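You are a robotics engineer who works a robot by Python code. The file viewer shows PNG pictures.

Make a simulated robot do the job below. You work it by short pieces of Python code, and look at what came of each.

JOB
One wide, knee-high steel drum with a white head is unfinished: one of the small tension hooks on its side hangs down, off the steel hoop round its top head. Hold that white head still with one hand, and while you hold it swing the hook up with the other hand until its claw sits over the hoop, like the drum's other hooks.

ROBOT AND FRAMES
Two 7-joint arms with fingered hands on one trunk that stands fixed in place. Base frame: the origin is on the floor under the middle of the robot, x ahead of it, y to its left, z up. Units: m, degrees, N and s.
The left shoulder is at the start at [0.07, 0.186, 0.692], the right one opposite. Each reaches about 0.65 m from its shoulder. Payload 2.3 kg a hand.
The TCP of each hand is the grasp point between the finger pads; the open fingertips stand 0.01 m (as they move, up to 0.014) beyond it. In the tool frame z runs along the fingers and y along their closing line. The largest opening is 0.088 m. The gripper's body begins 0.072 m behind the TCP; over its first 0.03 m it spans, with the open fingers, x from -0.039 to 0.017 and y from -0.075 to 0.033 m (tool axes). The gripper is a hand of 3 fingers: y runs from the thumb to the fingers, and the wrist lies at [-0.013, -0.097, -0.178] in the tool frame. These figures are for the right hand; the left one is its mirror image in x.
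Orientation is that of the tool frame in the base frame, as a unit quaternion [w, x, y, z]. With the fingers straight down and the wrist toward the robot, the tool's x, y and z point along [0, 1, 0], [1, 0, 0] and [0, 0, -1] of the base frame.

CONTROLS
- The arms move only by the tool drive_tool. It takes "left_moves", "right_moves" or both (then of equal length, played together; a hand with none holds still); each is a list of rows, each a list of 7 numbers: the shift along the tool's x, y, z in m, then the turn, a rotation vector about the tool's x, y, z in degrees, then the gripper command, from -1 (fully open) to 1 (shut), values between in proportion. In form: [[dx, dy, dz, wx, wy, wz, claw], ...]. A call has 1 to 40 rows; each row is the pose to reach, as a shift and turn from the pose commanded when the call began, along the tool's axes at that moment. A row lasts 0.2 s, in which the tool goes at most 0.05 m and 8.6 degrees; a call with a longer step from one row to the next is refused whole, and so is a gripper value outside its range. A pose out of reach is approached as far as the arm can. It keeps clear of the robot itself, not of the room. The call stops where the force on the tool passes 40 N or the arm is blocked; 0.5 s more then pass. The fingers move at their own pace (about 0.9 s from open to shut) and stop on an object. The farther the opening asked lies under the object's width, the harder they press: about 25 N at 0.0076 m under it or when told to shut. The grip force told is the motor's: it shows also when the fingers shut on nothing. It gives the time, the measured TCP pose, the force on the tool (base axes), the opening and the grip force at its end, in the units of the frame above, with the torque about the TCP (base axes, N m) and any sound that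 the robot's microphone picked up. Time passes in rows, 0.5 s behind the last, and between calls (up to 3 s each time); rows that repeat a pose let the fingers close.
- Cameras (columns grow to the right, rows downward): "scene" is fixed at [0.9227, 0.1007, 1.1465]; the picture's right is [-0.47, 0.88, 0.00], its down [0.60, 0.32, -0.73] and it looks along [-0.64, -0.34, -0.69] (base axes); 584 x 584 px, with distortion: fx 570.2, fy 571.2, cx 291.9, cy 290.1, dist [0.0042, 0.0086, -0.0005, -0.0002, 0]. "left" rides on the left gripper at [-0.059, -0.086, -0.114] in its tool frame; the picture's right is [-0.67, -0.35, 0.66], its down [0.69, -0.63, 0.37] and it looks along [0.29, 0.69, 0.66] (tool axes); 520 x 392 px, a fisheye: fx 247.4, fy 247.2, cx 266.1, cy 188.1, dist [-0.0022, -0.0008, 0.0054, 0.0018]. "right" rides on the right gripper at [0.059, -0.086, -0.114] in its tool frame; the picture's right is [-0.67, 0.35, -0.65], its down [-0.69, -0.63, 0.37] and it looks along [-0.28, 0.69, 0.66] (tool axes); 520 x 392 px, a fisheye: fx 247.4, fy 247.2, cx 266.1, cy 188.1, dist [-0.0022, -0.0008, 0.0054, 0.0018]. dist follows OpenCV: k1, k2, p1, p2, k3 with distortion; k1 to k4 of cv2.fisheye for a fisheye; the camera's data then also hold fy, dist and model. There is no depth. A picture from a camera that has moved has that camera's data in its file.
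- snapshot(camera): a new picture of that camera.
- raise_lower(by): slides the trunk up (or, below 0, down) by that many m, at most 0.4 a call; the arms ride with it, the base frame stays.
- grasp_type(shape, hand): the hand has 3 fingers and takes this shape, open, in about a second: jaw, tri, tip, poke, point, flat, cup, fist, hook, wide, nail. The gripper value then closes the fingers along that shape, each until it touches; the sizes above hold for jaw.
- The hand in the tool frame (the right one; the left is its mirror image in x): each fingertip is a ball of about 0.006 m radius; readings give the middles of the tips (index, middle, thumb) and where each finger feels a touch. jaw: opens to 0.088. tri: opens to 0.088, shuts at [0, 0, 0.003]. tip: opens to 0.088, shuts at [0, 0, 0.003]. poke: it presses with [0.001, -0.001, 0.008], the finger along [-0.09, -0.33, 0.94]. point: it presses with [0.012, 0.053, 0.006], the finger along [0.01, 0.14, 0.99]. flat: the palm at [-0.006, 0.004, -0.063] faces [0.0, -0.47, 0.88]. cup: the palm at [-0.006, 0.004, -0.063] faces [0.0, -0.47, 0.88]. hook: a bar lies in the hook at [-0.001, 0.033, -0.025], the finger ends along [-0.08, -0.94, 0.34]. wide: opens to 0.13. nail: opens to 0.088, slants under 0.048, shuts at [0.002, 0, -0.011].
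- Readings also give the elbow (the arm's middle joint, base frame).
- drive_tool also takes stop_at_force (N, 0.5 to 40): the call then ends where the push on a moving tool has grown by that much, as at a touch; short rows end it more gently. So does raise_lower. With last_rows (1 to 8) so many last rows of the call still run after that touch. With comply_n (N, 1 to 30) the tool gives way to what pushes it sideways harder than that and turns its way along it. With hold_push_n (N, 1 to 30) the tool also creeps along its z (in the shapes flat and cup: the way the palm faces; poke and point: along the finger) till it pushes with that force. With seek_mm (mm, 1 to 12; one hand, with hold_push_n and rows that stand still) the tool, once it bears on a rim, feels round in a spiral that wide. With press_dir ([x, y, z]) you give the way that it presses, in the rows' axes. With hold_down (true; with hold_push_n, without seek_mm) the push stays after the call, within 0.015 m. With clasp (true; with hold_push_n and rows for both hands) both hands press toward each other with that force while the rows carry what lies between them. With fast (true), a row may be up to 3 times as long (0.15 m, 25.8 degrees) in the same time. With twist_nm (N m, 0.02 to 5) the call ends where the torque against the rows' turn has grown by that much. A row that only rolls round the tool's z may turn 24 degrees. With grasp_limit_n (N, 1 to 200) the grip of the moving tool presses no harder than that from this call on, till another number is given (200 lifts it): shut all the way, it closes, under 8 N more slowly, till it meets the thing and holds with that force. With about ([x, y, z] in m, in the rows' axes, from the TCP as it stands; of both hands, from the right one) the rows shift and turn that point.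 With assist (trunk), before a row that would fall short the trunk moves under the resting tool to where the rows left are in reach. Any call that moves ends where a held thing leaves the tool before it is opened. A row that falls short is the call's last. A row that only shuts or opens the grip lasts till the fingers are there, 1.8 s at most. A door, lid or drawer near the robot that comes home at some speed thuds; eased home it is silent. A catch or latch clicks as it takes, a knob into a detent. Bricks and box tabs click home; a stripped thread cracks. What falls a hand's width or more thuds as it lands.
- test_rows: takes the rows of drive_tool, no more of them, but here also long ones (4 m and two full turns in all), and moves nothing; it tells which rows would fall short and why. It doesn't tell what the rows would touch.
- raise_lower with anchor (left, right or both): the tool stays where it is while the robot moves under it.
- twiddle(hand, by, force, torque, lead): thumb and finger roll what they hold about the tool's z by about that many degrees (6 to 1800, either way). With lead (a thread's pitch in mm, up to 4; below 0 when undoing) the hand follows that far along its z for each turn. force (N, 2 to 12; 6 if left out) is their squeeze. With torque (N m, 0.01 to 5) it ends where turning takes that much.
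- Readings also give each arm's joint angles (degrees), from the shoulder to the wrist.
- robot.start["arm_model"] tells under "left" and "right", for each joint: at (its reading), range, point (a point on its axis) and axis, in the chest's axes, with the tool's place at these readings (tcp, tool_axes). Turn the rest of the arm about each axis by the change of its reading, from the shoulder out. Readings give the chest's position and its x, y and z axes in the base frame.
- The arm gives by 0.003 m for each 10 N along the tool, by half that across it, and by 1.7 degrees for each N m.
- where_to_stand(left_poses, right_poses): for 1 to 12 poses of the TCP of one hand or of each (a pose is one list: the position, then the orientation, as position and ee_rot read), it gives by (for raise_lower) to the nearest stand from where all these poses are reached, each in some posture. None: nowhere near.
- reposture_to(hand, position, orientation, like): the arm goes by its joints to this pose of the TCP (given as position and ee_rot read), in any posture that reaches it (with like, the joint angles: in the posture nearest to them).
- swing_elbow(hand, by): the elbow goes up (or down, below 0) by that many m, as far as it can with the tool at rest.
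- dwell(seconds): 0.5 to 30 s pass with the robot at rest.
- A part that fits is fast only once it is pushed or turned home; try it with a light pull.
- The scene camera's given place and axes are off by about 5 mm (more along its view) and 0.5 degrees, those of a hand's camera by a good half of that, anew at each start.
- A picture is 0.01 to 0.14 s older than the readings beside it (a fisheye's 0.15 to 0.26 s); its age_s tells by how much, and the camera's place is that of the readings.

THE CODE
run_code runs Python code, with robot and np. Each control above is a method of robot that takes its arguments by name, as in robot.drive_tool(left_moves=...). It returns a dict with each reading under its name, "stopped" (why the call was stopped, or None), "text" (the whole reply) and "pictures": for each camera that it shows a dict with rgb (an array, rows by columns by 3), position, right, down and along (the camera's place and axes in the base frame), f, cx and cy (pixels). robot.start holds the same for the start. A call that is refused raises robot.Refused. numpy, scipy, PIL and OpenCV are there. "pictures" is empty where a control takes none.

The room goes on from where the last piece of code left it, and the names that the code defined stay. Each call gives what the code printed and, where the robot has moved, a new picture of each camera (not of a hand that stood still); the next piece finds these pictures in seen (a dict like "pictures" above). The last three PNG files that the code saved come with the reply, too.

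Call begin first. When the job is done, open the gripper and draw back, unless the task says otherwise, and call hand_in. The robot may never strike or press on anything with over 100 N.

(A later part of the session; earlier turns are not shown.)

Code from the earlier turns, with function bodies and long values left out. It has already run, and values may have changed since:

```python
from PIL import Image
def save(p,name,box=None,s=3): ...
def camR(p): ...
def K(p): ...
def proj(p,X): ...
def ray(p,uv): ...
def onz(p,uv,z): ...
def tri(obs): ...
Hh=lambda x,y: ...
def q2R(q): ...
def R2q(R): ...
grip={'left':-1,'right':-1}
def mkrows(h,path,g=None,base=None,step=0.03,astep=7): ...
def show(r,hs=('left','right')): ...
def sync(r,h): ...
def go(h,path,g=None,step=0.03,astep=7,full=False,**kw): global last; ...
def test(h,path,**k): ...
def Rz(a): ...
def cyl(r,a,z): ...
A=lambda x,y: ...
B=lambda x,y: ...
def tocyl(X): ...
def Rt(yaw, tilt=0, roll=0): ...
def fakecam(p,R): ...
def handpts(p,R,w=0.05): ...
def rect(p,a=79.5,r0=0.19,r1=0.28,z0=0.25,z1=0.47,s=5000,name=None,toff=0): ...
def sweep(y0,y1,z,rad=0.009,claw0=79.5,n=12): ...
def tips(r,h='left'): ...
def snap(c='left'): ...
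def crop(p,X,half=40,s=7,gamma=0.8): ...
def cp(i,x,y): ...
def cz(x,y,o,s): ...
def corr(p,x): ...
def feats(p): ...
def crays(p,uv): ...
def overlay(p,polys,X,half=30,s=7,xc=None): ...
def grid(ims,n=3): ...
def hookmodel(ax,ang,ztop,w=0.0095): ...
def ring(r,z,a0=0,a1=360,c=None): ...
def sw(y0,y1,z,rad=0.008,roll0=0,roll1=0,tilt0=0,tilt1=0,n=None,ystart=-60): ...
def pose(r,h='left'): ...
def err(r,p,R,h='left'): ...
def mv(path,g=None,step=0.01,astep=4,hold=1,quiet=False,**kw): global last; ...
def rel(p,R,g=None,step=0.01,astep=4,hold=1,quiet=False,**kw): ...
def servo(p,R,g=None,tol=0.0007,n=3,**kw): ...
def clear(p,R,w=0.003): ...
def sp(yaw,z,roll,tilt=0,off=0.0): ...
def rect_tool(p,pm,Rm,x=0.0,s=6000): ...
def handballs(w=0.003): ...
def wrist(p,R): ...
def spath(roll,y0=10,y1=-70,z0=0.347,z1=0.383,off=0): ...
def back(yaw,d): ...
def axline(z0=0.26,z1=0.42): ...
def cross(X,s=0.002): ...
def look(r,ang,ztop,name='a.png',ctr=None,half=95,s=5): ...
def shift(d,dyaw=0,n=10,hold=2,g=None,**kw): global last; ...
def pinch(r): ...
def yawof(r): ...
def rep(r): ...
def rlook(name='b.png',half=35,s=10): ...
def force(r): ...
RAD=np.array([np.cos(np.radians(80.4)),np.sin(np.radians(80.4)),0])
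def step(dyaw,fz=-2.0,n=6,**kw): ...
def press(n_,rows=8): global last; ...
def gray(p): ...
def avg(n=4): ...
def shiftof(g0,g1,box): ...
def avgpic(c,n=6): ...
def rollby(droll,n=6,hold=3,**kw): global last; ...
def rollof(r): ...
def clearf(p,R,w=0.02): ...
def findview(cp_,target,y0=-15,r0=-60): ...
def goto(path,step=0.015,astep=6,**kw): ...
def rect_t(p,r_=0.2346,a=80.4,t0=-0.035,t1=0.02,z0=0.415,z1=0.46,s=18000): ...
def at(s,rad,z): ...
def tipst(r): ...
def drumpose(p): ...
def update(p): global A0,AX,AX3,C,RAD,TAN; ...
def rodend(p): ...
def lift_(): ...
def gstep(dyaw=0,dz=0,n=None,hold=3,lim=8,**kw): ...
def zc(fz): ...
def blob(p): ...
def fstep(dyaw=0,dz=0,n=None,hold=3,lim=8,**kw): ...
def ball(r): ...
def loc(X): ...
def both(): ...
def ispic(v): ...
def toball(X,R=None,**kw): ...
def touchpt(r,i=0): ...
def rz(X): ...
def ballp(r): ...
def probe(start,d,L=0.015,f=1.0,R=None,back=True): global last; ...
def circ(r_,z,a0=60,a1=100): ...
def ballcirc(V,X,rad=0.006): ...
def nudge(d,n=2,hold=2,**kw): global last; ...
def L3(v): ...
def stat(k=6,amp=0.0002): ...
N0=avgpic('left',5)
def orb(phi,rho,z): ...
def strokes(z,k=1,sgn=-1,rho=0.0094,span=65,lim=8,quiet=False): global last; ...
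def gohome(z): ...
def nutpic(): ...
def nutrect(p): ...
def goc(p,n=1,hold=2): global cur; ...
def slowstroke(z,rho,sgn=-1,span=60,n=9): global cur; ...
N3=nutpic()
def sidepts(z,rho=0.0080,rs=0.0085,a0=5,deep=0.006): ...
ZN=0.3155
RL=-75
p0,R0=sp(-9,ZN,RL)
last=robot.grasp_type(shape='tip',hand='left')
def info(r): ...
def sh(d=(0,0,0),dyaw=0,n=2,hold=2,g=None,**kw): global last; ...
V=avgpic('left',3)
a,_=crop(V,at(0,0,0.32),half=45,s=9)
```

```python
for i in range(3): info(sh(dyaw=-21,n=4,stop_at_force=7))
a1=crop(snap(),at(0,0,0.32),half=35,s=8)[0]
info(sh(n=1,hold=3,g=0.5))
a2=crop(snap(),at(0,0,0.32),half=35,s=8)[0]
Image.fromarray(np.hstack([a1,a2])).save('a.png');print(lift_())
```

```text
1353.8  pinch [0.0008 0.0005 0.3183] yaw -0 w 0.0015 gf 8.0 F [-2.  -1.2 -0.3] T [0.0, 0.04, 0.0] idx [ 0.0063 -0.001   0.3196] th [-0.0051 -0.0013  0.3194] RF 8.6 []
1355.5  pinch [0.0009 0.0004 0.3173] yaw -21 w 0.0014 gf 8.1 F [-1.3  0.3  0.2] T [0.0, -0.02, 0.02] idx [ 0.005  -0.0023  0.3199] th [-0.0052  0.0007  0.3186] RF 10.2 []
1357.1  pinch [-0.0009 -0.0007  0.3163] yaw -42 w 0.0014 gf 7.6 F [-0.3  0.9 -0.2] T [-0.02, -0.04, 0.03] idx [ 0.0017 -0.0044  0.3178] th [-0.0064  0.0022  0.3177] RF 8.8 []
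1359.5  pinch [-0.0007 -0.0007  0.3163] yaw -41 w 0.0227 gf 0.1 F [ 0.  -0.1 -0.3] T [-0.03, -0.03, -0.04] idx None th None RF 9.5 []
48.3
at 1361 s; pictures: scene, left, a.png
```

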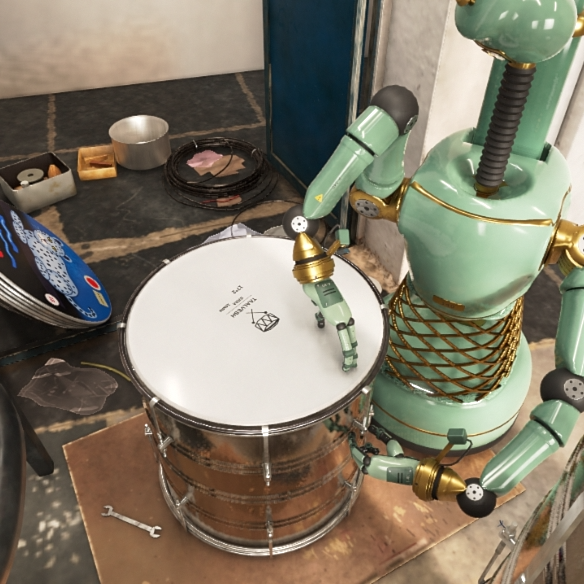

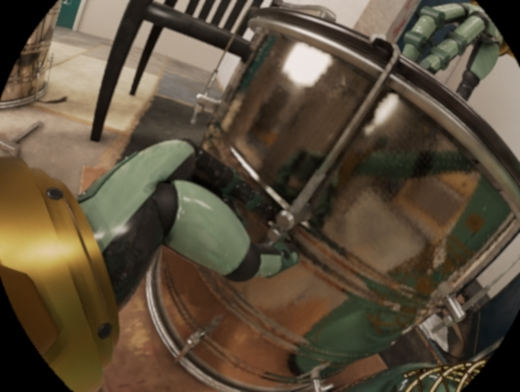

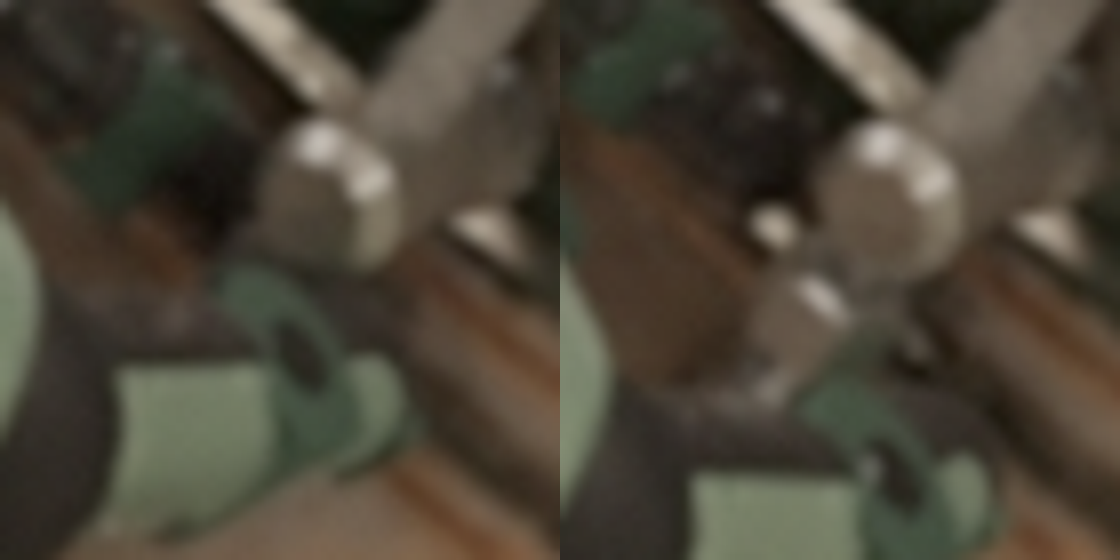

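```python
turned=0.0
def nutstroke(zt,sgn=-1,lo=-41,hi=21,verbose=True,**kw):
    """open -> yaw to start -> shut -> turn -> open"""
    global turned
    a,b=(hi,lo) if sgn<0 else (lo,hi)
    e=at(0,0.0005,zt)-pinch(last)
    r=sh(0.6*e,dyaw=a-yawof(last),n=9,hold=1,g=0.5,stop_at_force=4)
    if r['stopped']: info(r);return False
    e=at(0,0.0005,zt)-pinch(last)
    if np.linalg.norm(e)>0.0015: sh(0.6*e,n=1,hold=1)
    r=sh(n=1,hold=2,g=1,grasp_limit_n=8)
    if touchpt(r,0) is None or touchpt(r,2) is None or np.linalg.norm(force(r))>5: info(r);sh(n=1,hold=2,g=0.5);return False
    r=sh(dyaw=b-a,n=10,hold=2,stop_at_force=7,**kw)
    if verbose or r['stopped']: info(r)
    ok=not r['stopped']
    if ok: turned+=b-a
    sh(n=1,hold=1,g=0.5)
    return ok
def nutlook():
    global last
    sh(dyaw=-9-yawof(last),n=6,hold=1,g=0.5);sh(RAD*0.022+np.array([0,0,-0.008]),n=4)
    V=avgpic('left',4);l=lift_()
    return V,l
def nutback(zt):
    sh(at(0,0.0005,zt)-pinch(last),n=8,stop_at_force=3)
for k in range(12):
    if not nutstroke(0.3172-0.00016*k): break
N4,l=nutlook();print(turned,l)
Image.fromarray(np.hstack([nutrect(p) for p in(N0,N3,N4)])).save('a.png')
```

```text
1370.9  pinch [-0.001   0.0011  0.319 ] yaw -41 w 0.0057 gf 7.9 F [ 0.9 -0.4  0.1] T [0.03, -0.01, 0.03] idx [ 0.0024 -0.003   0.3191] th [-0.0058  0.0038  0.3202] RF 10.3 []
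1381.1  pinch [-0.0015 -0.0008  0.3157] yaw -41 w 0.0065 gf 8.0 F [ 1.  -0.7  2. ] T [0.01, -0.01, -0.03] idx [ 0.0012 -0.0036  0.3171] th [-0.0064  0.0021  0.3171] RF 10.4 []
1390.0  pinch [0.0003 0.0004 0.3167] yaw -41 w 0.0039 gf 8.0 F [ 0.   0.2 -0.3] T [0.04, 0.03, 0.02] idx [ 0.0031 -0.0034  0.3171] th [-0.0041  0.0022  0.3179] RF 9.5 []
1399.9  pinch [-0.0011 -0.001   0.3159] yaw -41 w 0.008 gf 8.2 F [-0.2 -2.5  2. ] T [-0.01, -0.02, -0.01] idx [ 0.002  -0.0041  0.3166] th [-0.0066  0.0022  0.3179] RF 9.1 []
1409.3  pinch [-0.0012 -0.001   0.3179] yaw -41 w 0.0061 gf 8.0 F [2.8 0.1 0.4] T [0.02, 0.01, 0.04] idx [ 0.0015 -0.004   0.3189] th [-0.0057  0.0025  0.3177] RF 8.7 []
1419.5  pinch [-0.0007  0.      0.316 ] yaw -41 w 0.0064 gf 8.4 F [-0.3  0.7  1. ] T [0.01, -0.01, 0.01] idx [ 0.0032 -0.0032  0.3172] th [-0.0051  0.0028  0.3174] RF 9.1 []
1428.6  pinch [ 0.0001 -0.0005  0.3174] yaw -41 w 0.0036 gf 7.9 F [ 0.5 -0.5  0. ] T [0.01, 0.01, 0.0] idx [ 0.0017 -0.0036  0.318 ] th [-0.0061  0.0023  0.3176] RF 9.1 []
1437.7  pinch [-0.0013  0.0009  0.3167] yaw -41 w 0.0075 gf 7.9 F [-0.5  0.4  0.1] T [-0.02, 0.01, 0.0] idx [ 0.0022 -0.003   0.3181] th [-0.0057  0.0035  0.3169] RF 9.0 []
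1446.8  pinch [ 0.0004 -0.0003  0.3148] yaw -41 w 0.0067 gf 7.8 F [-1.6 -0.5  0.8] T [-0.01, -0.02, -0.05] idx [ 0.0031 -0.0031  0.3154] th [-0.0057  0.0017  0.3156] RF 11.0 []
1457.0  pinch [-0.0004 -0.0006  0.314 ] yaw -41 w 0.0041 gf 8.0 F [-1.8  1.5 -0.3] T [0.0, -0.01, -0.03] idx [ 0.0022 -0.0034  0.3141] th [-0.005   0.0026  0.3139] RF 10.4 []
1466.6  pinch [ 0.0002 -0.0005  0.3162] yaw -41 w 0.0029 gf 8.2 F [ 4.  -0.7  1.2] T [0.03, -0.02, -0.01] idx [ 0.0026 -0.0034  0.3155] th [-0.005   0.0016  0.3173] RF 9.4 []
1477.7  pinch [-0.0003 -0.0014  0.3157] yaw -41 w 0.0049 gf 7.8 F [-0.6  1.4 -0.1] T [0.0, 0.0, 0.02] idx [ 0.0028 -0.0041  0.3161] th [-0.0056  0.0013  0.3155] RF 10.9 []
-744.0 31.0
at 1486 s; pictures: scene, left, a.png
```

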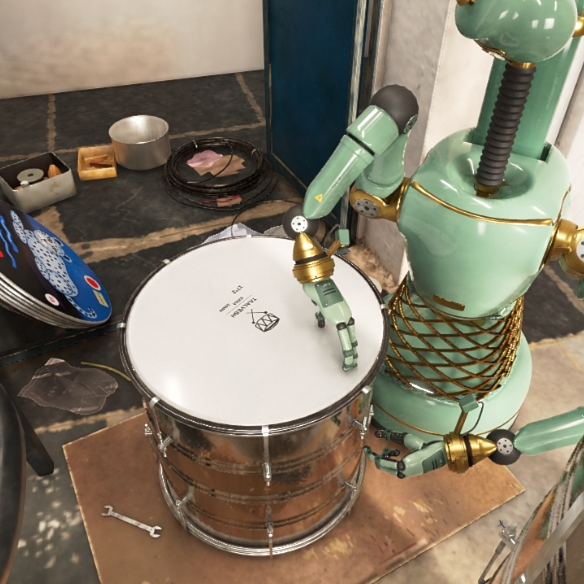

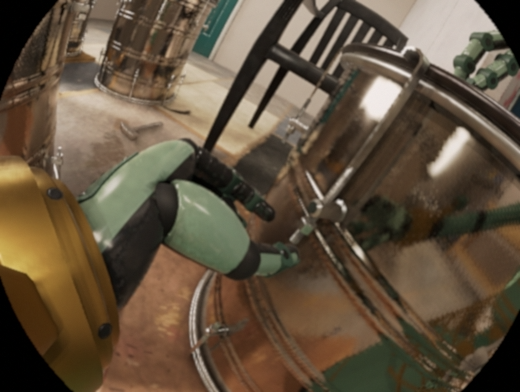

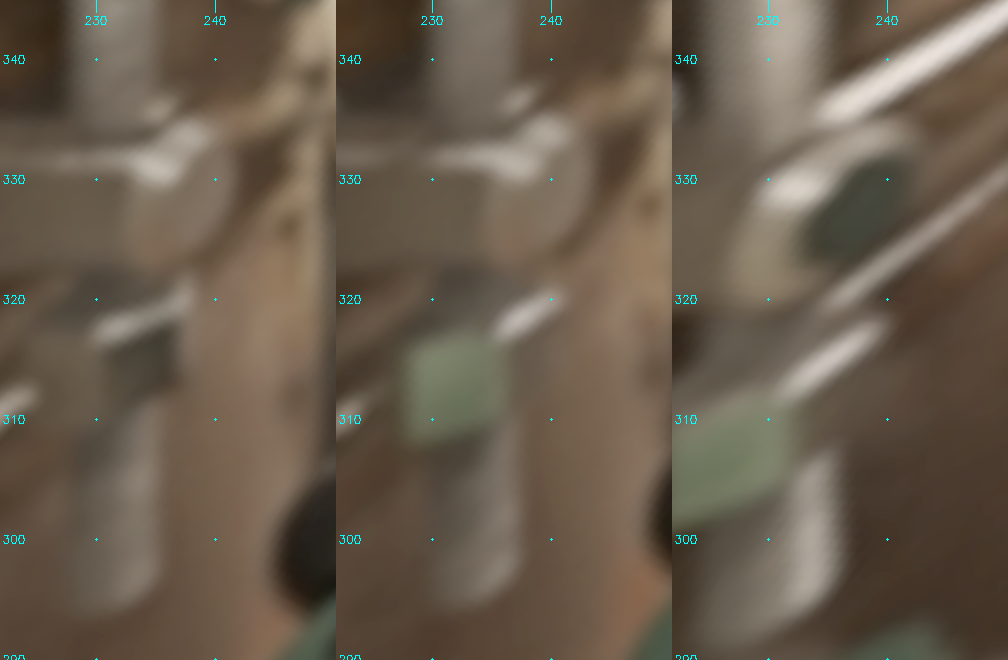

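```python
nutback(0.3145);info(last)
r=sh(n=1,hold=3,g=1,grasp_limit_n=8);info(r)
Va=avgpic('left',3);z0=pinch(r)[2]
r=sh([0,0,0.012],n=20,hold=0,stop_at_force=2.5);r=sh(n=1,hold=2);info(r);print('rise',pinch(r)[2]-z0)
Vb=avgpic('left',3)
Image.fromarray(np.vstack([np.hstack([crop(p,at(0.005,0,0.44),half=30,s=10)[0] for p in(Va,Vb)]),np.hstack([crop(p,at(0,0,0.325),half=30,s=10)[0] for p in(Va,Vb)])])).save('a.png')
```

```text
1489.8  pinch [-0.0006  0.0021  0.3148] yaw -10 w 0.0207 gf 0.2 F [-0.1 -0.2 -0.4] T [0.01, 0.0, 0.01] idx None th None RF 10.0 []
1491.8  pinch [-0.0009  0.0019  0.3147] yaw -10 w 0.0049 gf 8.4 F [-0.5 -0.3  0.1] T [0.01, 0.02, 0.0] idx [0.0042 0.0014 0.315 ] th [-0.007   0.0008  0.3151] RF 10.1 []
1496.9  pinch [-0.0002  0.0007  0.3186] yaw -10 w 0.0049 gf 7.8 F [-1.6 -0.4 -1.1] T [-0.02, 0.01, -0.02] idx [ 0.0044 -0.0008  0.3186] th [-0.0076  0.0007  0.3183] RF 10.1 []
rise 0.003899999999999959
at 1498 s; pictures: scene, left, a.png
```

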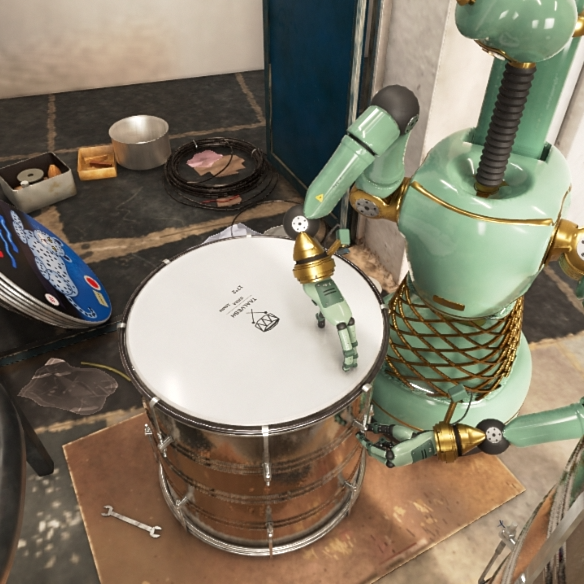

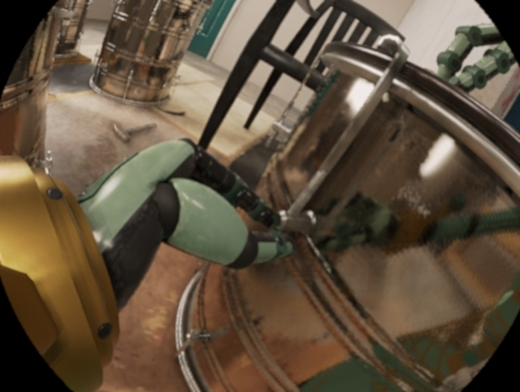

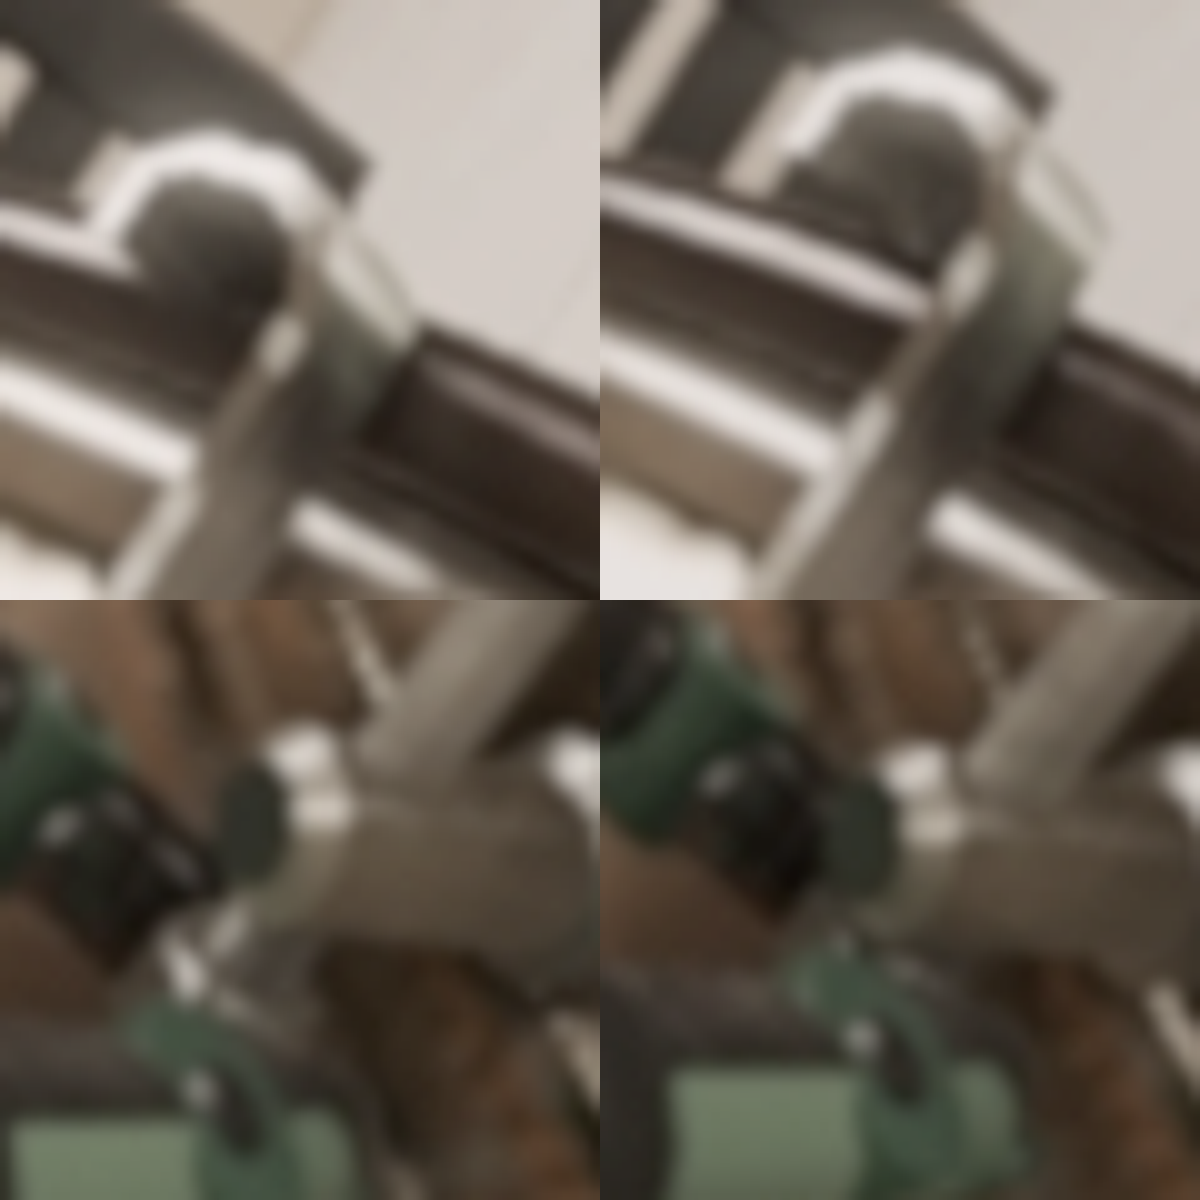

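```python
sh([0,0,-0.004],n=8,hold=1,stop_at_force=2.5);info(sh(n=1,hold=2,g=0.5))
for k in range(15):
    if not nutstroke(0.3148-0.00016*k): break
N5,l=nutlook();print(turned,l)
Image.fromarray(np.hstack([crop(p,at(0,0,0.318),half=32,s=10)[0] for p in(N4,N5)])).save('a.png')
```

```text
1504.8  pinch [-0.0004 -0.0003  0.3161] yaw -10 w 0.0222 gf 0.0 F [-0.3 -0.1 -0.3] T [0.0, 0.03, -0.01] idx None th None RF 10.5 []
1512.6  pinch [-0.0006 -0.0015  0.3157] yaw -41 w 0.0037 gf 8.9 F [0.2 0.9 0. ] T [-0.02, -0.02, 0.01] idx [ 0.0015 -0.0036  0.3163] th [-0.0061  0.0022  0.3158] RF 10.4 []
1522.8  pinch [ 0.0007 -0.0002  0.315 ] yaw -41 w 0.0058 gf 7.5 F [-1.1 -3.7  0.2] T [-0.02, 0.02, 0.0] idx [ 0.0023 -0.0031  0.3158] th [-0.0056  0.0036  0.3166] RF 10.1 []
1532.5  pinch [-0.      0.0006  0.3132] yaw -41 w 0.0083 gf 8.3 F [-1.  -1.8  0.4] T [0.02, 0.01, 0.03] idx [ 0.003  -0.0025  0.3144] th [-0.0048  0.0037  0.3141] RF 10.4 []
1543.3  pinch [-0.0011 -0.0013  0.3146] yaw -41 w 0.0066 gf 7.3 F [-0.7 -1.   0.2] T [0.02, -0.04, 0.02] idx [ 0.0017 -0.0046  0.315 ] th [-0.006   0.0021  0.3157] RF 9.3 []
1554.3  pinch [ 0.0014 -0.0011  0.3139] yaw -41 w 0.0063 gf 8.3 F [ 1.2 -0.9 -0.1] T [-0.01, -0.01, -0.01] idx [ 0.0049 -0.0044  0.3155] th [-0.0043  0.0021  0.3151] RF 9.0 []
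1565.7  pinch [-0.0012 -0.0001  0.3142] yaw -41 w 0.0046 gf 8.2 F [ 2.1 -0.9  0. ] T [0.0, 0.01, 0.01] idx [ 0.0008 -0.004   0.315 ] th [-0.0062  0.0026  0.3146] RF 9.2 []
1577.5  pinch [ 0.     -0.0004  0.3134] yaw -41 w 0.0051 gf 7.7 F [ 1.  -1.8  0. ] T [-0.01, -0.03, 0.02] idx [ 0.0041 -0.003   0.3139] th [-0.0057  0.001   0.3147] RF 9.2 []
1588.3  pinch [-0.0002 -0.0007  0.315 ] yaw -41 w 0.004 gf 8.6 F [-0.2 -2.  -0.1] T [0.0, -0.02, -0.01] idx [ 0.0025 -0.0022  0.3158] th [-0.0068  0.0025  0.3146] RF 9.0 []
1600.3  pinch [ 0.0005 -0.0002  0.3122] yaw -41 w 0.007 gf 7.9 F [-2.5 -1.   0.4] T [0.05, 0.03, 0.03] idx [ 0.0032 -0.0034  0.3134] th [-0.0054  0.0031  0.3138] RF 10.6 []
1611.4  pinch [-0.0023  0.0007  0.3135] yaw -41 w 0.0051 gf 8.2 F [ 0.1 -0.5  0.3] T [0.02, 0.0, 0.02] idx [ 0.0015 -0.002   0.3141] th [-0.0067  0.0031  0.3133] RF 8.7 []
1623.1  pinch [-0.001   0.001   0.3128] yaw -41 w 0.0038 gf 8.3 F [ 1.8 -1.9 -0.3] T [-0.01, 0.01, 0.03] idx [ 0.0021 -0.0033  0.3134] th [-0.0057  0.0027  0.3137] RF 10.4 []
1633.9  pinch [0.0005 0.     0.314 ] yaw -41 w 0.0066 gf 8.3 F [-1.7 -0.7 -0.2] T [0.0, -0.02, 0.02] idx [ 0.0034 -0.0023  0.3144] th [-0.0046  0.003   0.3145] RF 10.7 []
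1644.9  pinch [ 0.0004 -0.0004  0.3125] yaw -41 w 0.0063 gf 7.9 F [-0.9 -1.1 -0.2] T [0.01, 0.0, -0.01] idx [ 0.0033 -0.0033  0.3134] th [-0.0053  0.0019  0.3138] RF 10.9 []
1654.8  pinch [-0.001  -0.0007  0.3129] yaw -41 w 0.0065 gf 8.2 F [-0.7  2.4  0.3] T [0.01, 0.0, -0.05] idx [ 0.0019 -0.0035  0.3135] th [-0.0065  0.003   0.3133] RF 10.8 []
1665.3  pinch [-0.0019 -0.      0.3127] yaw -41 w 0.0076 gf 8.1 F [1.5 1.3 0.4] T [0.02, -0.01, 0.01] idx [ 0.003  -0.0032  0.312 ] th [-0.0046  0.0026  0.3129] RF 10.1 []
-1674.0 30.2
at 1674 s; pictures: scene, left, a.png
```

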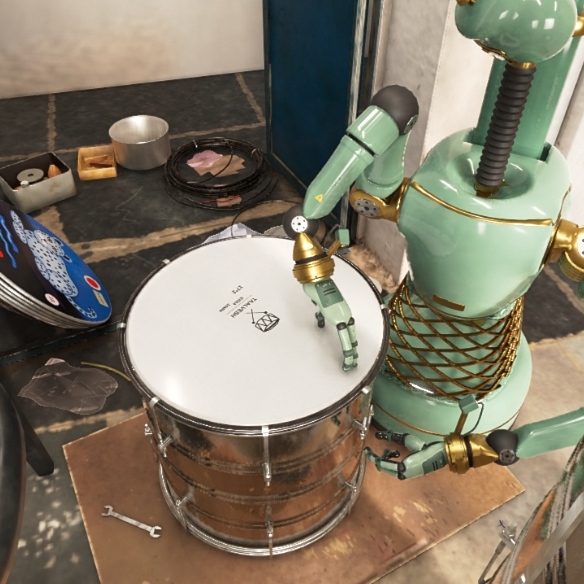

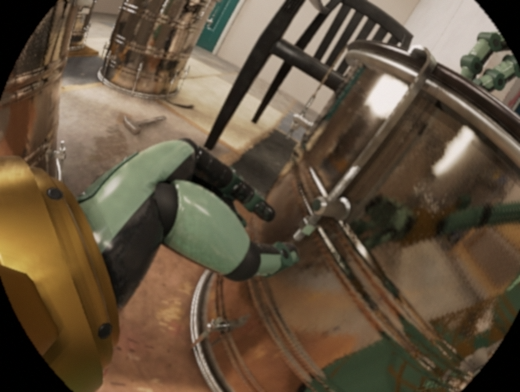

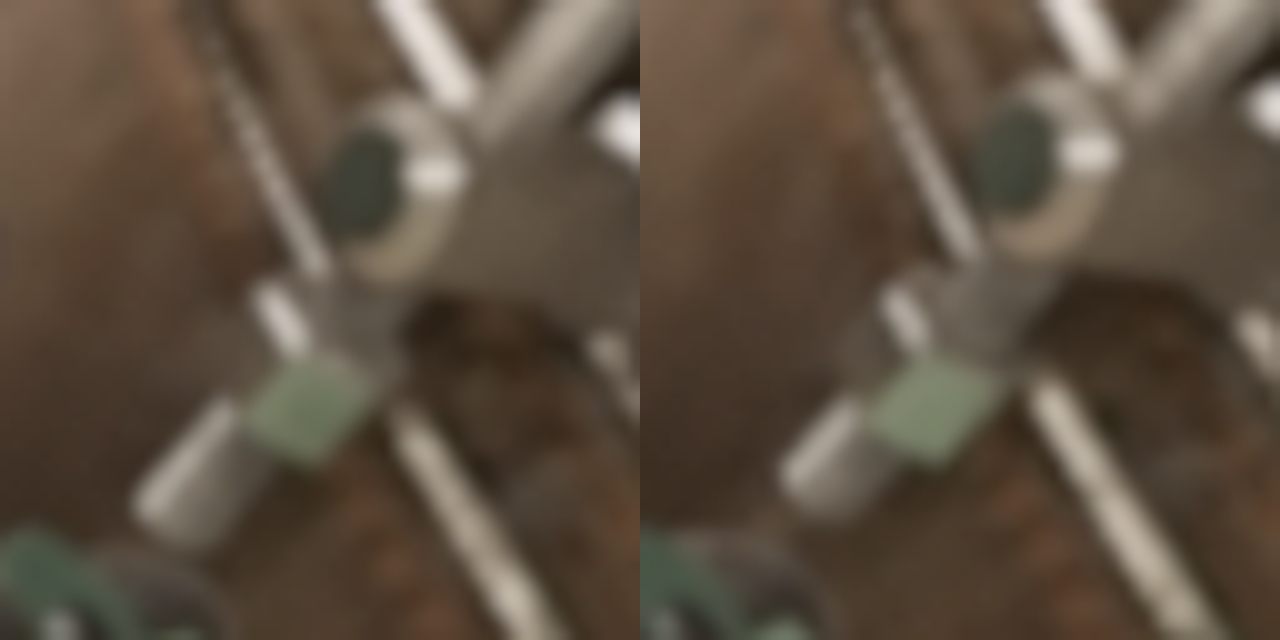

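```python
nutback(0.3125)
sh(dyaw=21-yawof(last),n=6,stop_at_force=4)
e=at(0,0.0005,0.3125)-pinch(last);sh(0.7*e,n=1)
r=sh(n=1,hold=3,g=1,grasp_limit_n=8);info(r);z0=pinch(r)[2]
def cl(): 
    s_=snap('scene');return np.vstack([crop(snap(),at(0.004,-0.002,0.445),half=27,s=6)[0],crop(s_,at(0.004,-0.002,0.443),half=13.5.__int__()+0,s=12,gamma=1.0)[0][:312,:312].repeat(1,0) if False else np.array(Image.fromarray(crop(s_,at(0.004,-0.002,0.443),half=14,s=12,gamma=1.0)[0]).resize((324,324)))])
ims=[cl()]
r=sh([0,0,0.013],n=22,hold=0,stop_at_force=2.5);r=sh(n=1,hold=2);info(r);print('rise',pinch(r)[2]-z0);ims.append(cl())
for i in range(2):
    r=sh(dyaw=-20,n=5,stop_at_force=6);info(r);ims.append(cl())
    if r['stopped']: break
Image.fromarray(np.hstack(ims)).save('a.png')
```

```text
1683.9  pinch [-0.0003 -0.0005  0.3124] yaw 21 w 0.0085 gf 8.3 F [ 0.6 -0.3 -0.1] T [0.01, 0.02, 0.02] idx [0.0048 0.0015 0.3137] th [-0.0047 -0.003   0.3142] RF 9.8 []
1688.4  pinch [-0.0011 -0.0003  0.3171] yaw 21 w 0.0086 gf 8.3 F [ 0.9  0.  -0.4] T [-0.02, 0.0, 0.03] idx [0.0039 0.0014 0.318 ] th [-0.0049 -0.0034  0.3177] RF 9.4 []
rise 0.0047015862887909154
1691.6  pinch [ 0.0012 -0.0005  0.3185] yaw 1 w 0.0072 gf 7.9 F [-0.5  0.5 -0.4] T [-0.01, -0.01, -0.02] idx [0.0045 0.     0.3199] th [-0.0036 -0.0015  0.3202] RF 10.1 []
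1694.2  pinch [0.0001 0.0008 0.3171] yaw -19 w 0.0069 gf 8.0 F [ 1.  -1.2 -0.7] T [0.0, 0.03, 0.0] idx [ 0.0042 -0.0007  0.3178] th [-0.0061  0.002   0.319 ] RF 10.6 []
at 1695 s; pictures: scene, left, a.png
```

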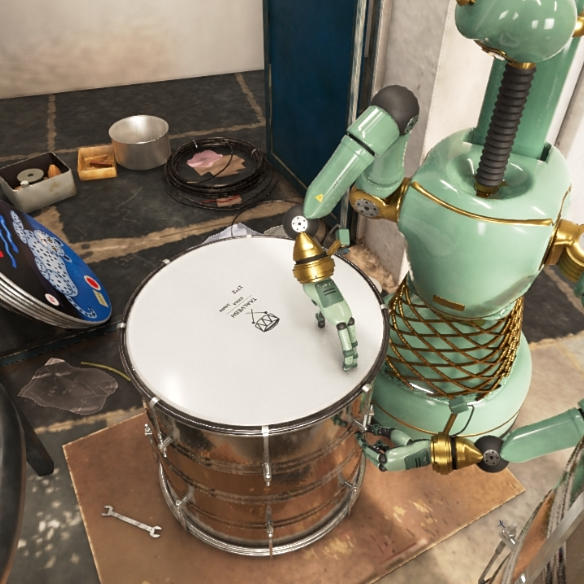

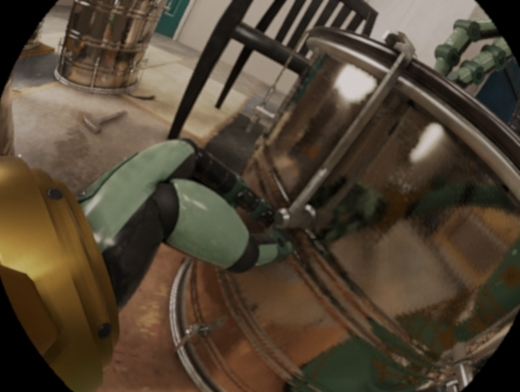

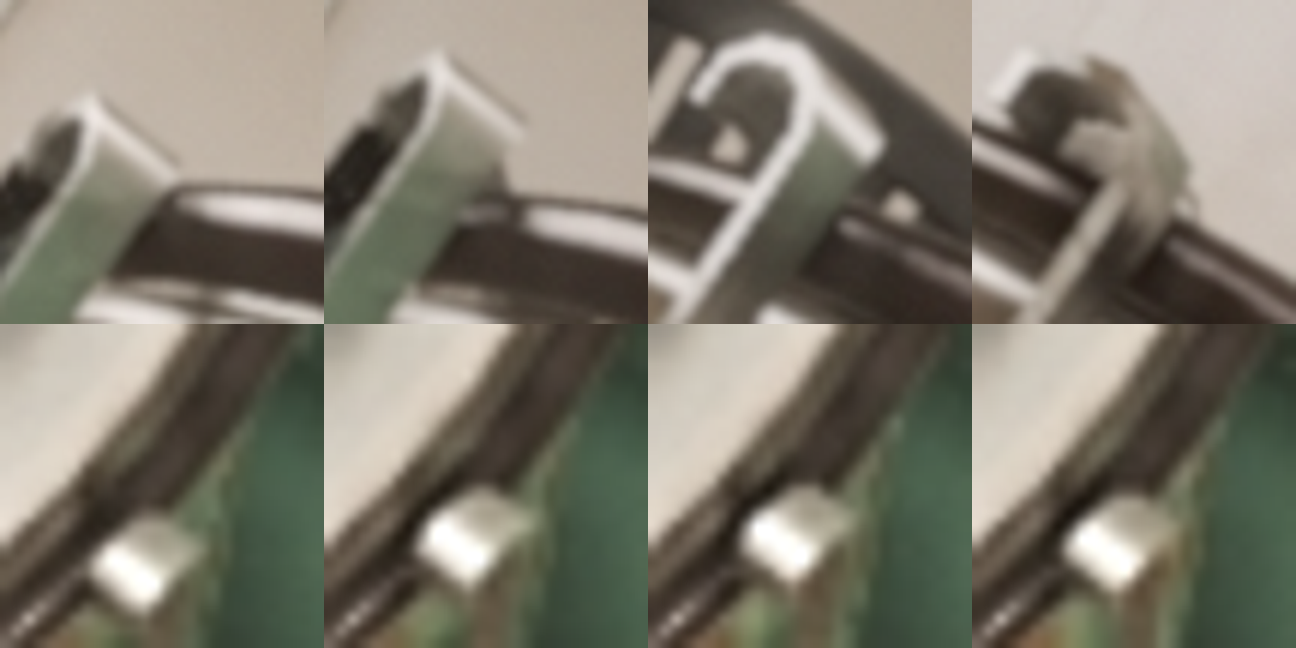

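```python
ims=[cl()]
for i in range(8):
    r=sh([0,0,0.0007],n=1,hold=2,stop_at_force=6);info(r)
    if force(r)[2]<-2.5: break
ims.append(cl())
r=sh(dyaw=-20,n=5,stop_at_force=6);info(r);ims.append(cl())
Image.fromarray(np.hstack(ims)).save('a.png')
Rr=avgpic('right',3);a,_=crop(Rr,at(0.008,0,0.442),half=25,s=12);Image.fromarray(a).save('b.png')
```

```text
1699.0  pinch [-0.0007  0.0002  0.3191] yaw -19 w 0.0068 gf 8.2 F [ 1.6 -2.5 -0.2] T [0.0, 0.0, 0.03] idx [ 0.0042 -0.0018  0.3197] th [-0.0062  0.0023  0.3199] RF 9.9 []
1700.0  pinch [-0.0009 -0.0014  0.3189] yaw -19 w 0.0068 gf 7.7 F [ 0.3 -1.1 -0.3] T [0.01, -0.04, 0.02] idx [ 0.0025 -0.0031  0.3196] th [-0.0067  0.0002  0.3205] RF 9.7 []
1701.1  pinch [0.     0.0002 0.3199] yaw -19 w 0.0068 gf 8.5 F [ 0.2 -0.9 -0.7] T [-0.06, 0.01, 0.0] idx [ 0.004  -0.0014  0.3203] th [-0.0057  0.0007  0.3216] RF 9.7 []
1702.3  pinch [0.     0.0001 0.3199] yaw -19 w 0.0069 gf 7.8 F [-0.  -1.2 -0.3] T [0.0, 0.03, 0.0] idx [ 0.003 -0.001  0.321] th [-0.0054  0.0015  0.3213] RF 9.9 []
1703.3  pinch [0.0003 0.0002 0.3204] yaw -19 w 0.0078 gf 7.6 F [-1.5 -1.5 -0.4] T [0.0, -0.01, 0.01] idx [ 0.0043 -0.0013  0.32  ] th [-0.0055  0.0016  0.3217] RF 10.4 []
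1704.3  pinch [ 0.0002 -0.001   0.3211] yaw -19 w 0.0076 gf 7.8 F [-2.3 -1.7 -3.8] T [0.0, -0.03, 0.01] idx [ 0.0035 -0.0018  0.3202] th [-0.0055  0.0002  0.3225] RF 9.0 []
1706.9  pinch [0.0004 0.0004 0.3213] yaw -39 w 0.0066 gf 7.8 F [-2.  -1.3 -2.2] T [0.0, -0.01, 0.0] idx [ 0.0038 -0.003   0.3219] th [-0.005   0.0047  0.3228] RF 9.2 []
at 1709 s; pictures: scene, left, a.png, b.png
```

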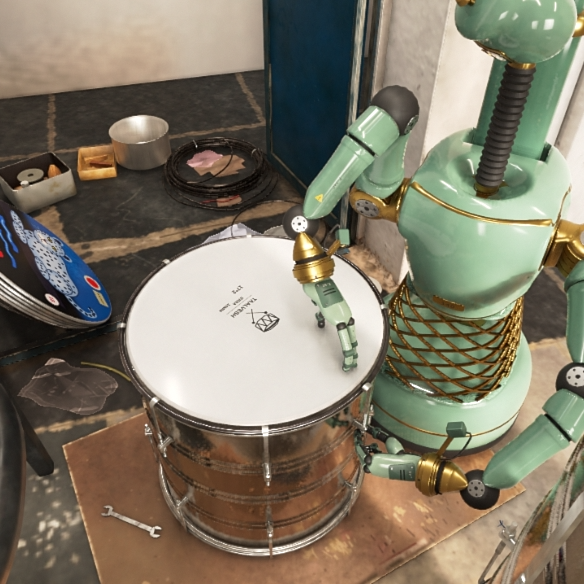

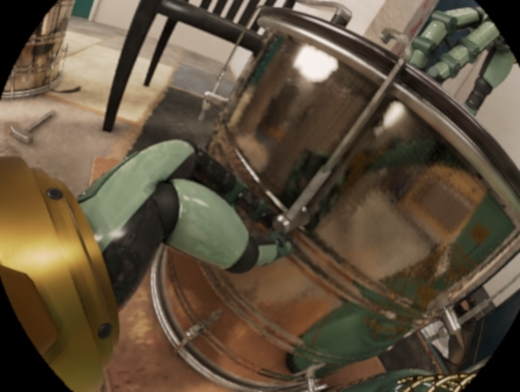

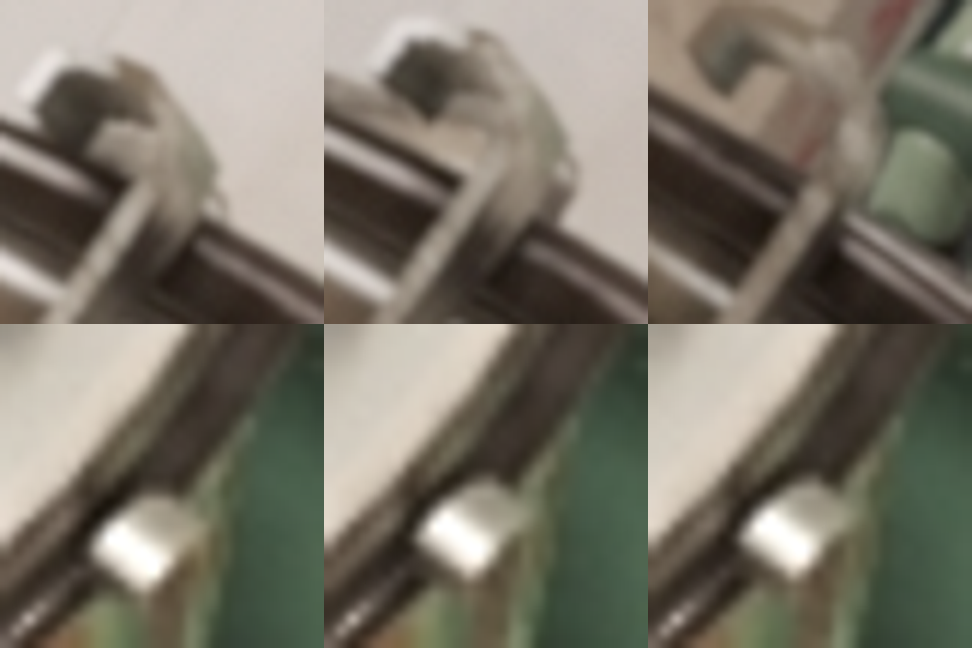

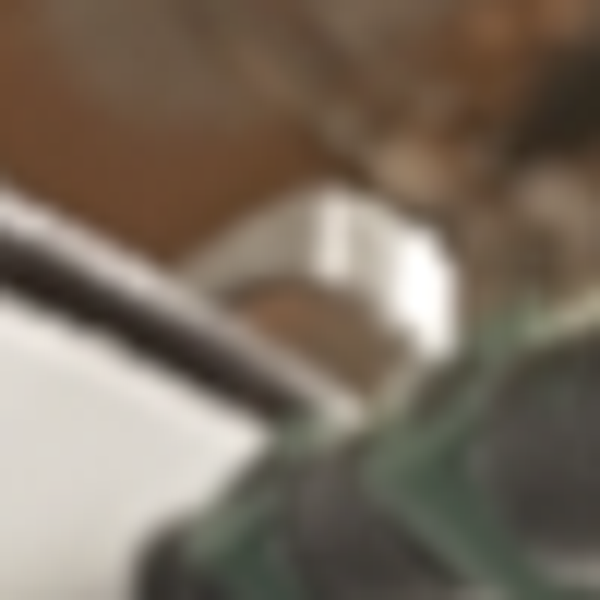

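```python
sh(dyaw=0,d=[0,0,-0.0075],n=10,hold=1,stop_at_force=4);info(last);info(sh(n=1,hold=2,g=0.5))
sh(dyaw=-9-yawof(last),n=5,hold=1);sh(RAD*0.025,n=4)
print('lift',lift_())
for z in(0.352,0.362):
    for yaw in(35,28,21,-9,-41,-50,-55):
        p,R=sp(yaw,z,RL);print(z,yaw,clear(p,R,0.006),clear(p,R,0.02).min())
test('left',[(sp(-9,0.352,RL)[0]+RAD*0.025,sp(-9,0.352,RL)[1]),sp(-9,0.352,RL),sp(30,0.352,RL),sp(30,0.362,RL),sp(-9,0.362,RL),sp(-52,0.362,RL)],base=pose(last))
```

```text
1713.8  pinch [0.0004 0.0002 0.3139] yaw -39 w 0.0061 gf 7.5 F [-1.3 -1.2 -0.3] T [0.0, 0.01, -0.01] idx [ 0.0032 -0.0021  0.3145] th [-0.0046  0.0035  0.3155] RF 9.6 []
1715.8  pinch [0.0012 0.0008 0.3131] yaw -39 w 0.0222 gf 0.0 F [-0.4 -0.5 -0.1] T [0.0, 0.03, -0.02] idx None th None RF 8.8 []
lift 30.3
0.352 35 [19. 31. 48. 53. 43.  6. 11. 29. 61. 57. 24.] 2.0
0.352 28 [18. 30. 48. 53. 46.  7. 13. 34. 69. 67. 38.] 3.0
0.352 21 [17. 28. 47. 53. 49.  8. 16. 39. 73. 76. 50.] 5.0
0.352 -9 [ 13.  21.  39.  46.  47.  13.  25.  53.  75. 104.  91.] 13.0
0.352 -41 [  8.  10.  22.  29.  30.  18.  31.  57.  60. 111. 111.] 5.0
0.352 -50 [  7.   7.  17.  23.  24.  19.  32.  55.  53. 108. 112.] 3.0
0.352 -55 [  6.   5.  14.  19.  20.  20.  32.  54.  49. 106. 112.] 0.0
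0.362 35 [19. 31. 48. 53. 43.  6. 11. 29. 59. 52. 25.] 2.0
0.362 28 [18. 30. 48. 53. 46.  7. 13. 34. 66. 62. 38.] 3.0
0.362 21 [17. 28. 47. 53. 49.  8. 16. 39. 70. 72. 50.] 5.0
0.362 -9 [ 13.  21.  39.  46.  47.  13.  25.  53.  72. 101.  91.] 13.0
0.362 -41 [  8.  10.  22.  29.  30.  18.  31.  57.  59. 108. 111.] 5.0
0.362 -50 [  7.   7.  17.  23.  24.  19.  32.  55.  53. 105. 112.] 3.0
0.362 -55 [  6.   5.  14.  19.  20.  20.  32.  54.  49. 103. 112.] 0.0
every row is in reach
left fingertips at the last pose, as now bent (base frame): [[0.4, -0.06, 0.362], [0.422, -0.018, 0.366], [0.38, -0.033, 0.362]]
at 1720 s; pictures: scene, left
```

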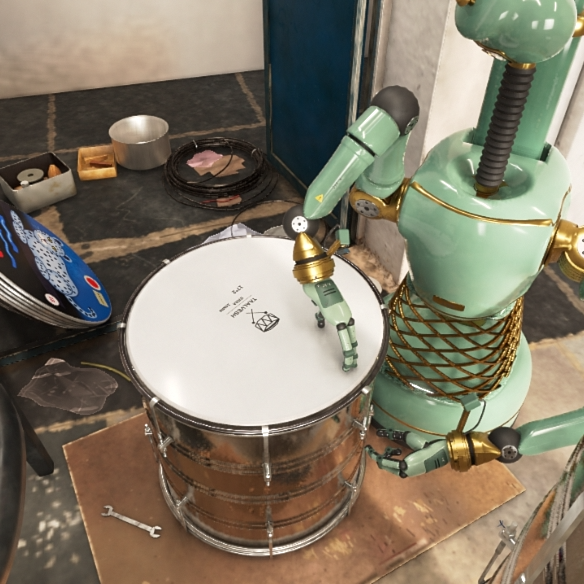

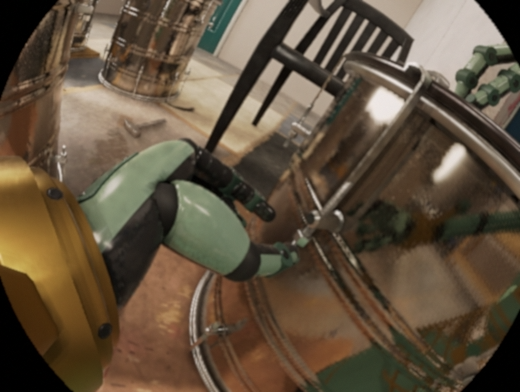

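```python
ZR=0.351
sh([0,0,ZR-pinch(last)[2]],n=6,stop_at_force=4)
sh(at(0,0.0005,ZR)-pinch(last),n=8,g=0.58,stop_at_force=3);info(last)
sh(dyaw=30-yawof(last),n=8,stop_at_force=4);info(last)
for _ in range(2):
    e=at(0,0.0003,ZR)-pinch(last);sh(0.6*e,n=1)
info(last)
r=sh(n=1,hold=4,g=1,grasp_limit_n=10);info(r);z0=pinch(r)[2]
ims=[cl()]
r=sh([0,0,0.006],n=8,hold=2,stop_at_force=5);info(r);ims.append(cl())
for i in range(8):
    r=sh([0,0,0.0007],n=1,hold=2,stop_at_force=6);info(r)
    if force(r)[2]<-1.8: break
ims.append(cl());print('rise',pinch(r)[2]-z0,'lift',lift_())
Image.fromarray(np.hstack(ims)).save('a.png')
```

```text
1726.9  pinch [-0.0007  0.0004  0.3511] yaw -9 w 0.0191 gf 0.1 F [-0.3 -0.1  0.7] T [0.01, 0.02, 0.0] idx None th None RF 10.4 []
1729.6  pinch [-0.0001  0.0013  0.3516] yaw 30 w 0.0191 gf 0.0 F [-0.2 -0.2  0.1] T [0.03, -0.02, 0.01] idx None th None RF 10.5 []
1731.4  pinch [0.0007 0.0014 0.3506] yaw 30 w 0.0191 gf 0.0 F [-0.6  0.1  0.2] T [-0.01, -0.01, 0.01] idx None th None RF 10.4 []
1733.9  pinch [0.0008 0.0007 0.3517] yaw 30 w 0.0009 gf 9.8 F [ 0.7 -1.   0.1] T [-0.02, -0.03, 0.0] idx [0.001  0.0016 0.3528] th [-0.0024 -0.0017  0.3519] RF 11.4 []
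1737.1  pinch [-0.0002  0.0006  0.3582] yaw 30 w 0.0005 gf 10.0 F [ 0.6 -2.5 -0.2] T [0.01, -0.04, 0.01] idx [0.0009 0.0021 0.359 ] th [-0.0029 -0.0014  0.3583] RF 9.4 []
1739.0  pinch [0.0003 0.0003 0.3583] yaw 30 w 0.0006 gf 9.9 F [-0.2 -2.1 -0.3] T [0.01, 0.0, 0.02] idx [0.0018 0.0015 0.359 ] th [-0.003  -0.002   0.3581] RF 10.2 []
1740.0  pinch [ 0.0005 -0.0003  0.3576] yaw 30 w 0.0007 gf 9.6 F [-0.3 -1.5 -0.3] T [0.0, 0.01, 0.01] idx [0.0017 0.0008 0.3592] th [-0.0036 -0.0014  0.3584] RF 10.6 []
1741.0  pinch [ 0.0005 -0.0004  0.3576] yaw 30 w 0.0007 gf 10.4 F [-0.8 -2.6 -0.2] T [0.03, 0.02, 0.01] idx [0.0008 0.0005 0.3585] th [-0.0031 -0.0016  0.3586] RF 10.5 []
1742.0  pinch [0.0011 0.0004 0.3597] yaw 30 w 0.0013 gf 9.5 F [-0.2 -2.9 -0.3] T [0.0, 0.02, -0.02] idx [0.0015 0.0008 0.361 ] th [-0.0022 -0.0022  0.3596] RF 10.2 []
1743.0  pinch [ 0.0016 -0.0011  0.3596] yaw 30 w 0.0015 gf 10.0 F [-1.7 -2.5 -2.6] T [-0.01, 0.0, 0.03] idx [0.0015 0.0007 0.3611] th [-0.0022 -0.0022  0.36  ] RF 10.2 []
rise 0.007890784170886456 lift 37.5
at 1744 s; pictures: scene, left, a.png
```

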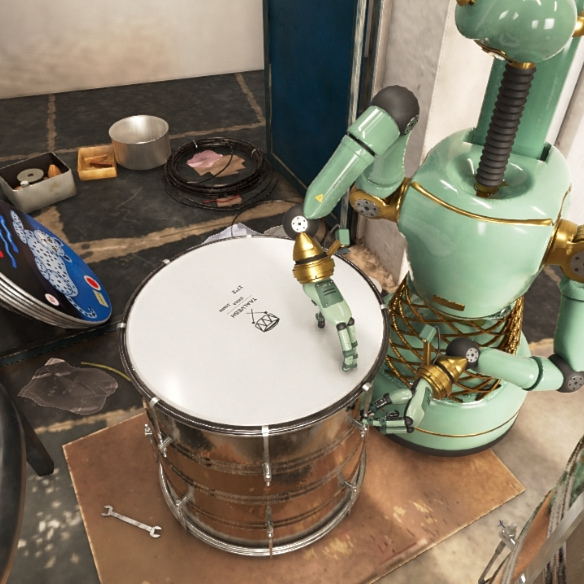

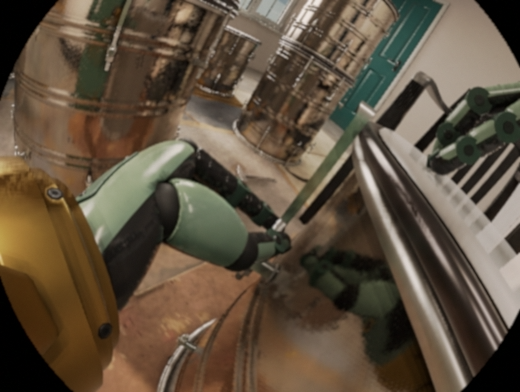

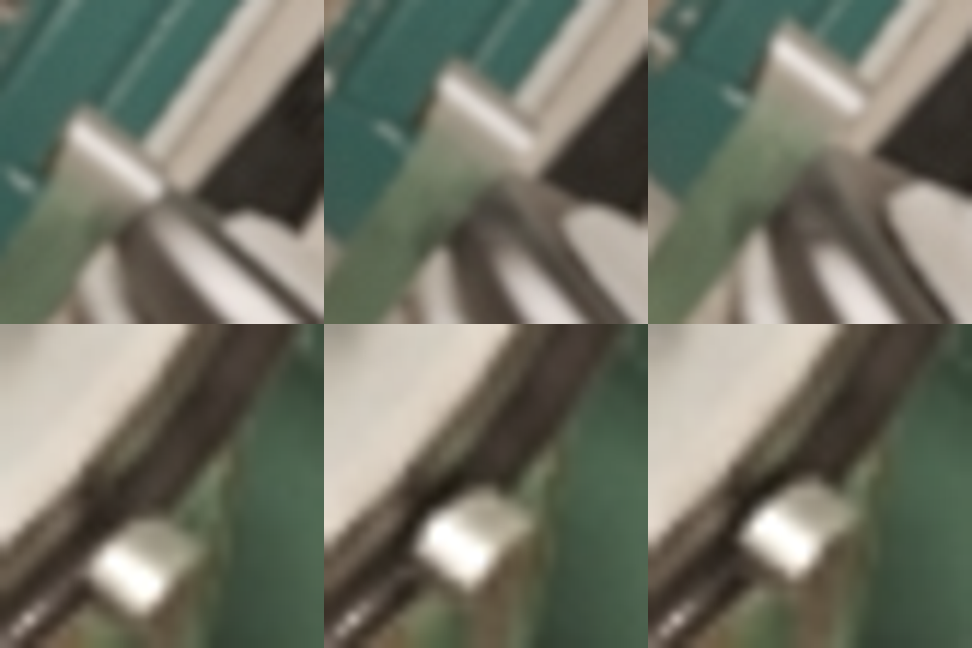

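```python
def ease(r):
    F=force(r);d=np.array([F[0],F[1],0])*0.00018;return d
ims=[]
for i in range(3):
    r=sh(ease(last),dyaw=-15,n=5,stop_at_force=6);info(r);ims.append(cl());print('   lift',lift_())
    if r['stopped']: break
Image.fromarray(np.hstack(ims)).save('a.png')
```

```text
1748.0  pinch [ 0.0011 -0.0018  0.3601] yaw 15 w 0.0005 gf 9.8 F [ 0.7 -4.4 -3.7] T [0.01, -0.04, 0.02] idx [ 0.0016 -0.0006  0.362 ] th [-0.0028 -0.0019  0.3619] RF 9.4 []
   lift 38.6
1751.2  pinch [ 0.0003 -0.0025  0.3611] yaw -0 w 0.0025 gf 9.8 F [ 1.3 -5.6 -2.6] T [0.0, 0.01, 0.02] idx [0.0024 0.0005 0.3639] th [-0.0028 -0.0004  0.3638] RF 9.3 []
   lift 38.9
1754.3  pinch [-0.0003 -0.0042  0.3617] yaw -15 w 0.0028 gf 9.9 F [-2.6 -4.7 -1.9] T [0.01, -0.02, 0.05] idx [ 0.0009 -0.0005  0.3647] th [-0.0035 -0.0001  0.3649] RF 9.2 []
   lift 37.6
at 1756 s; pictures: scene, left, a.png
```

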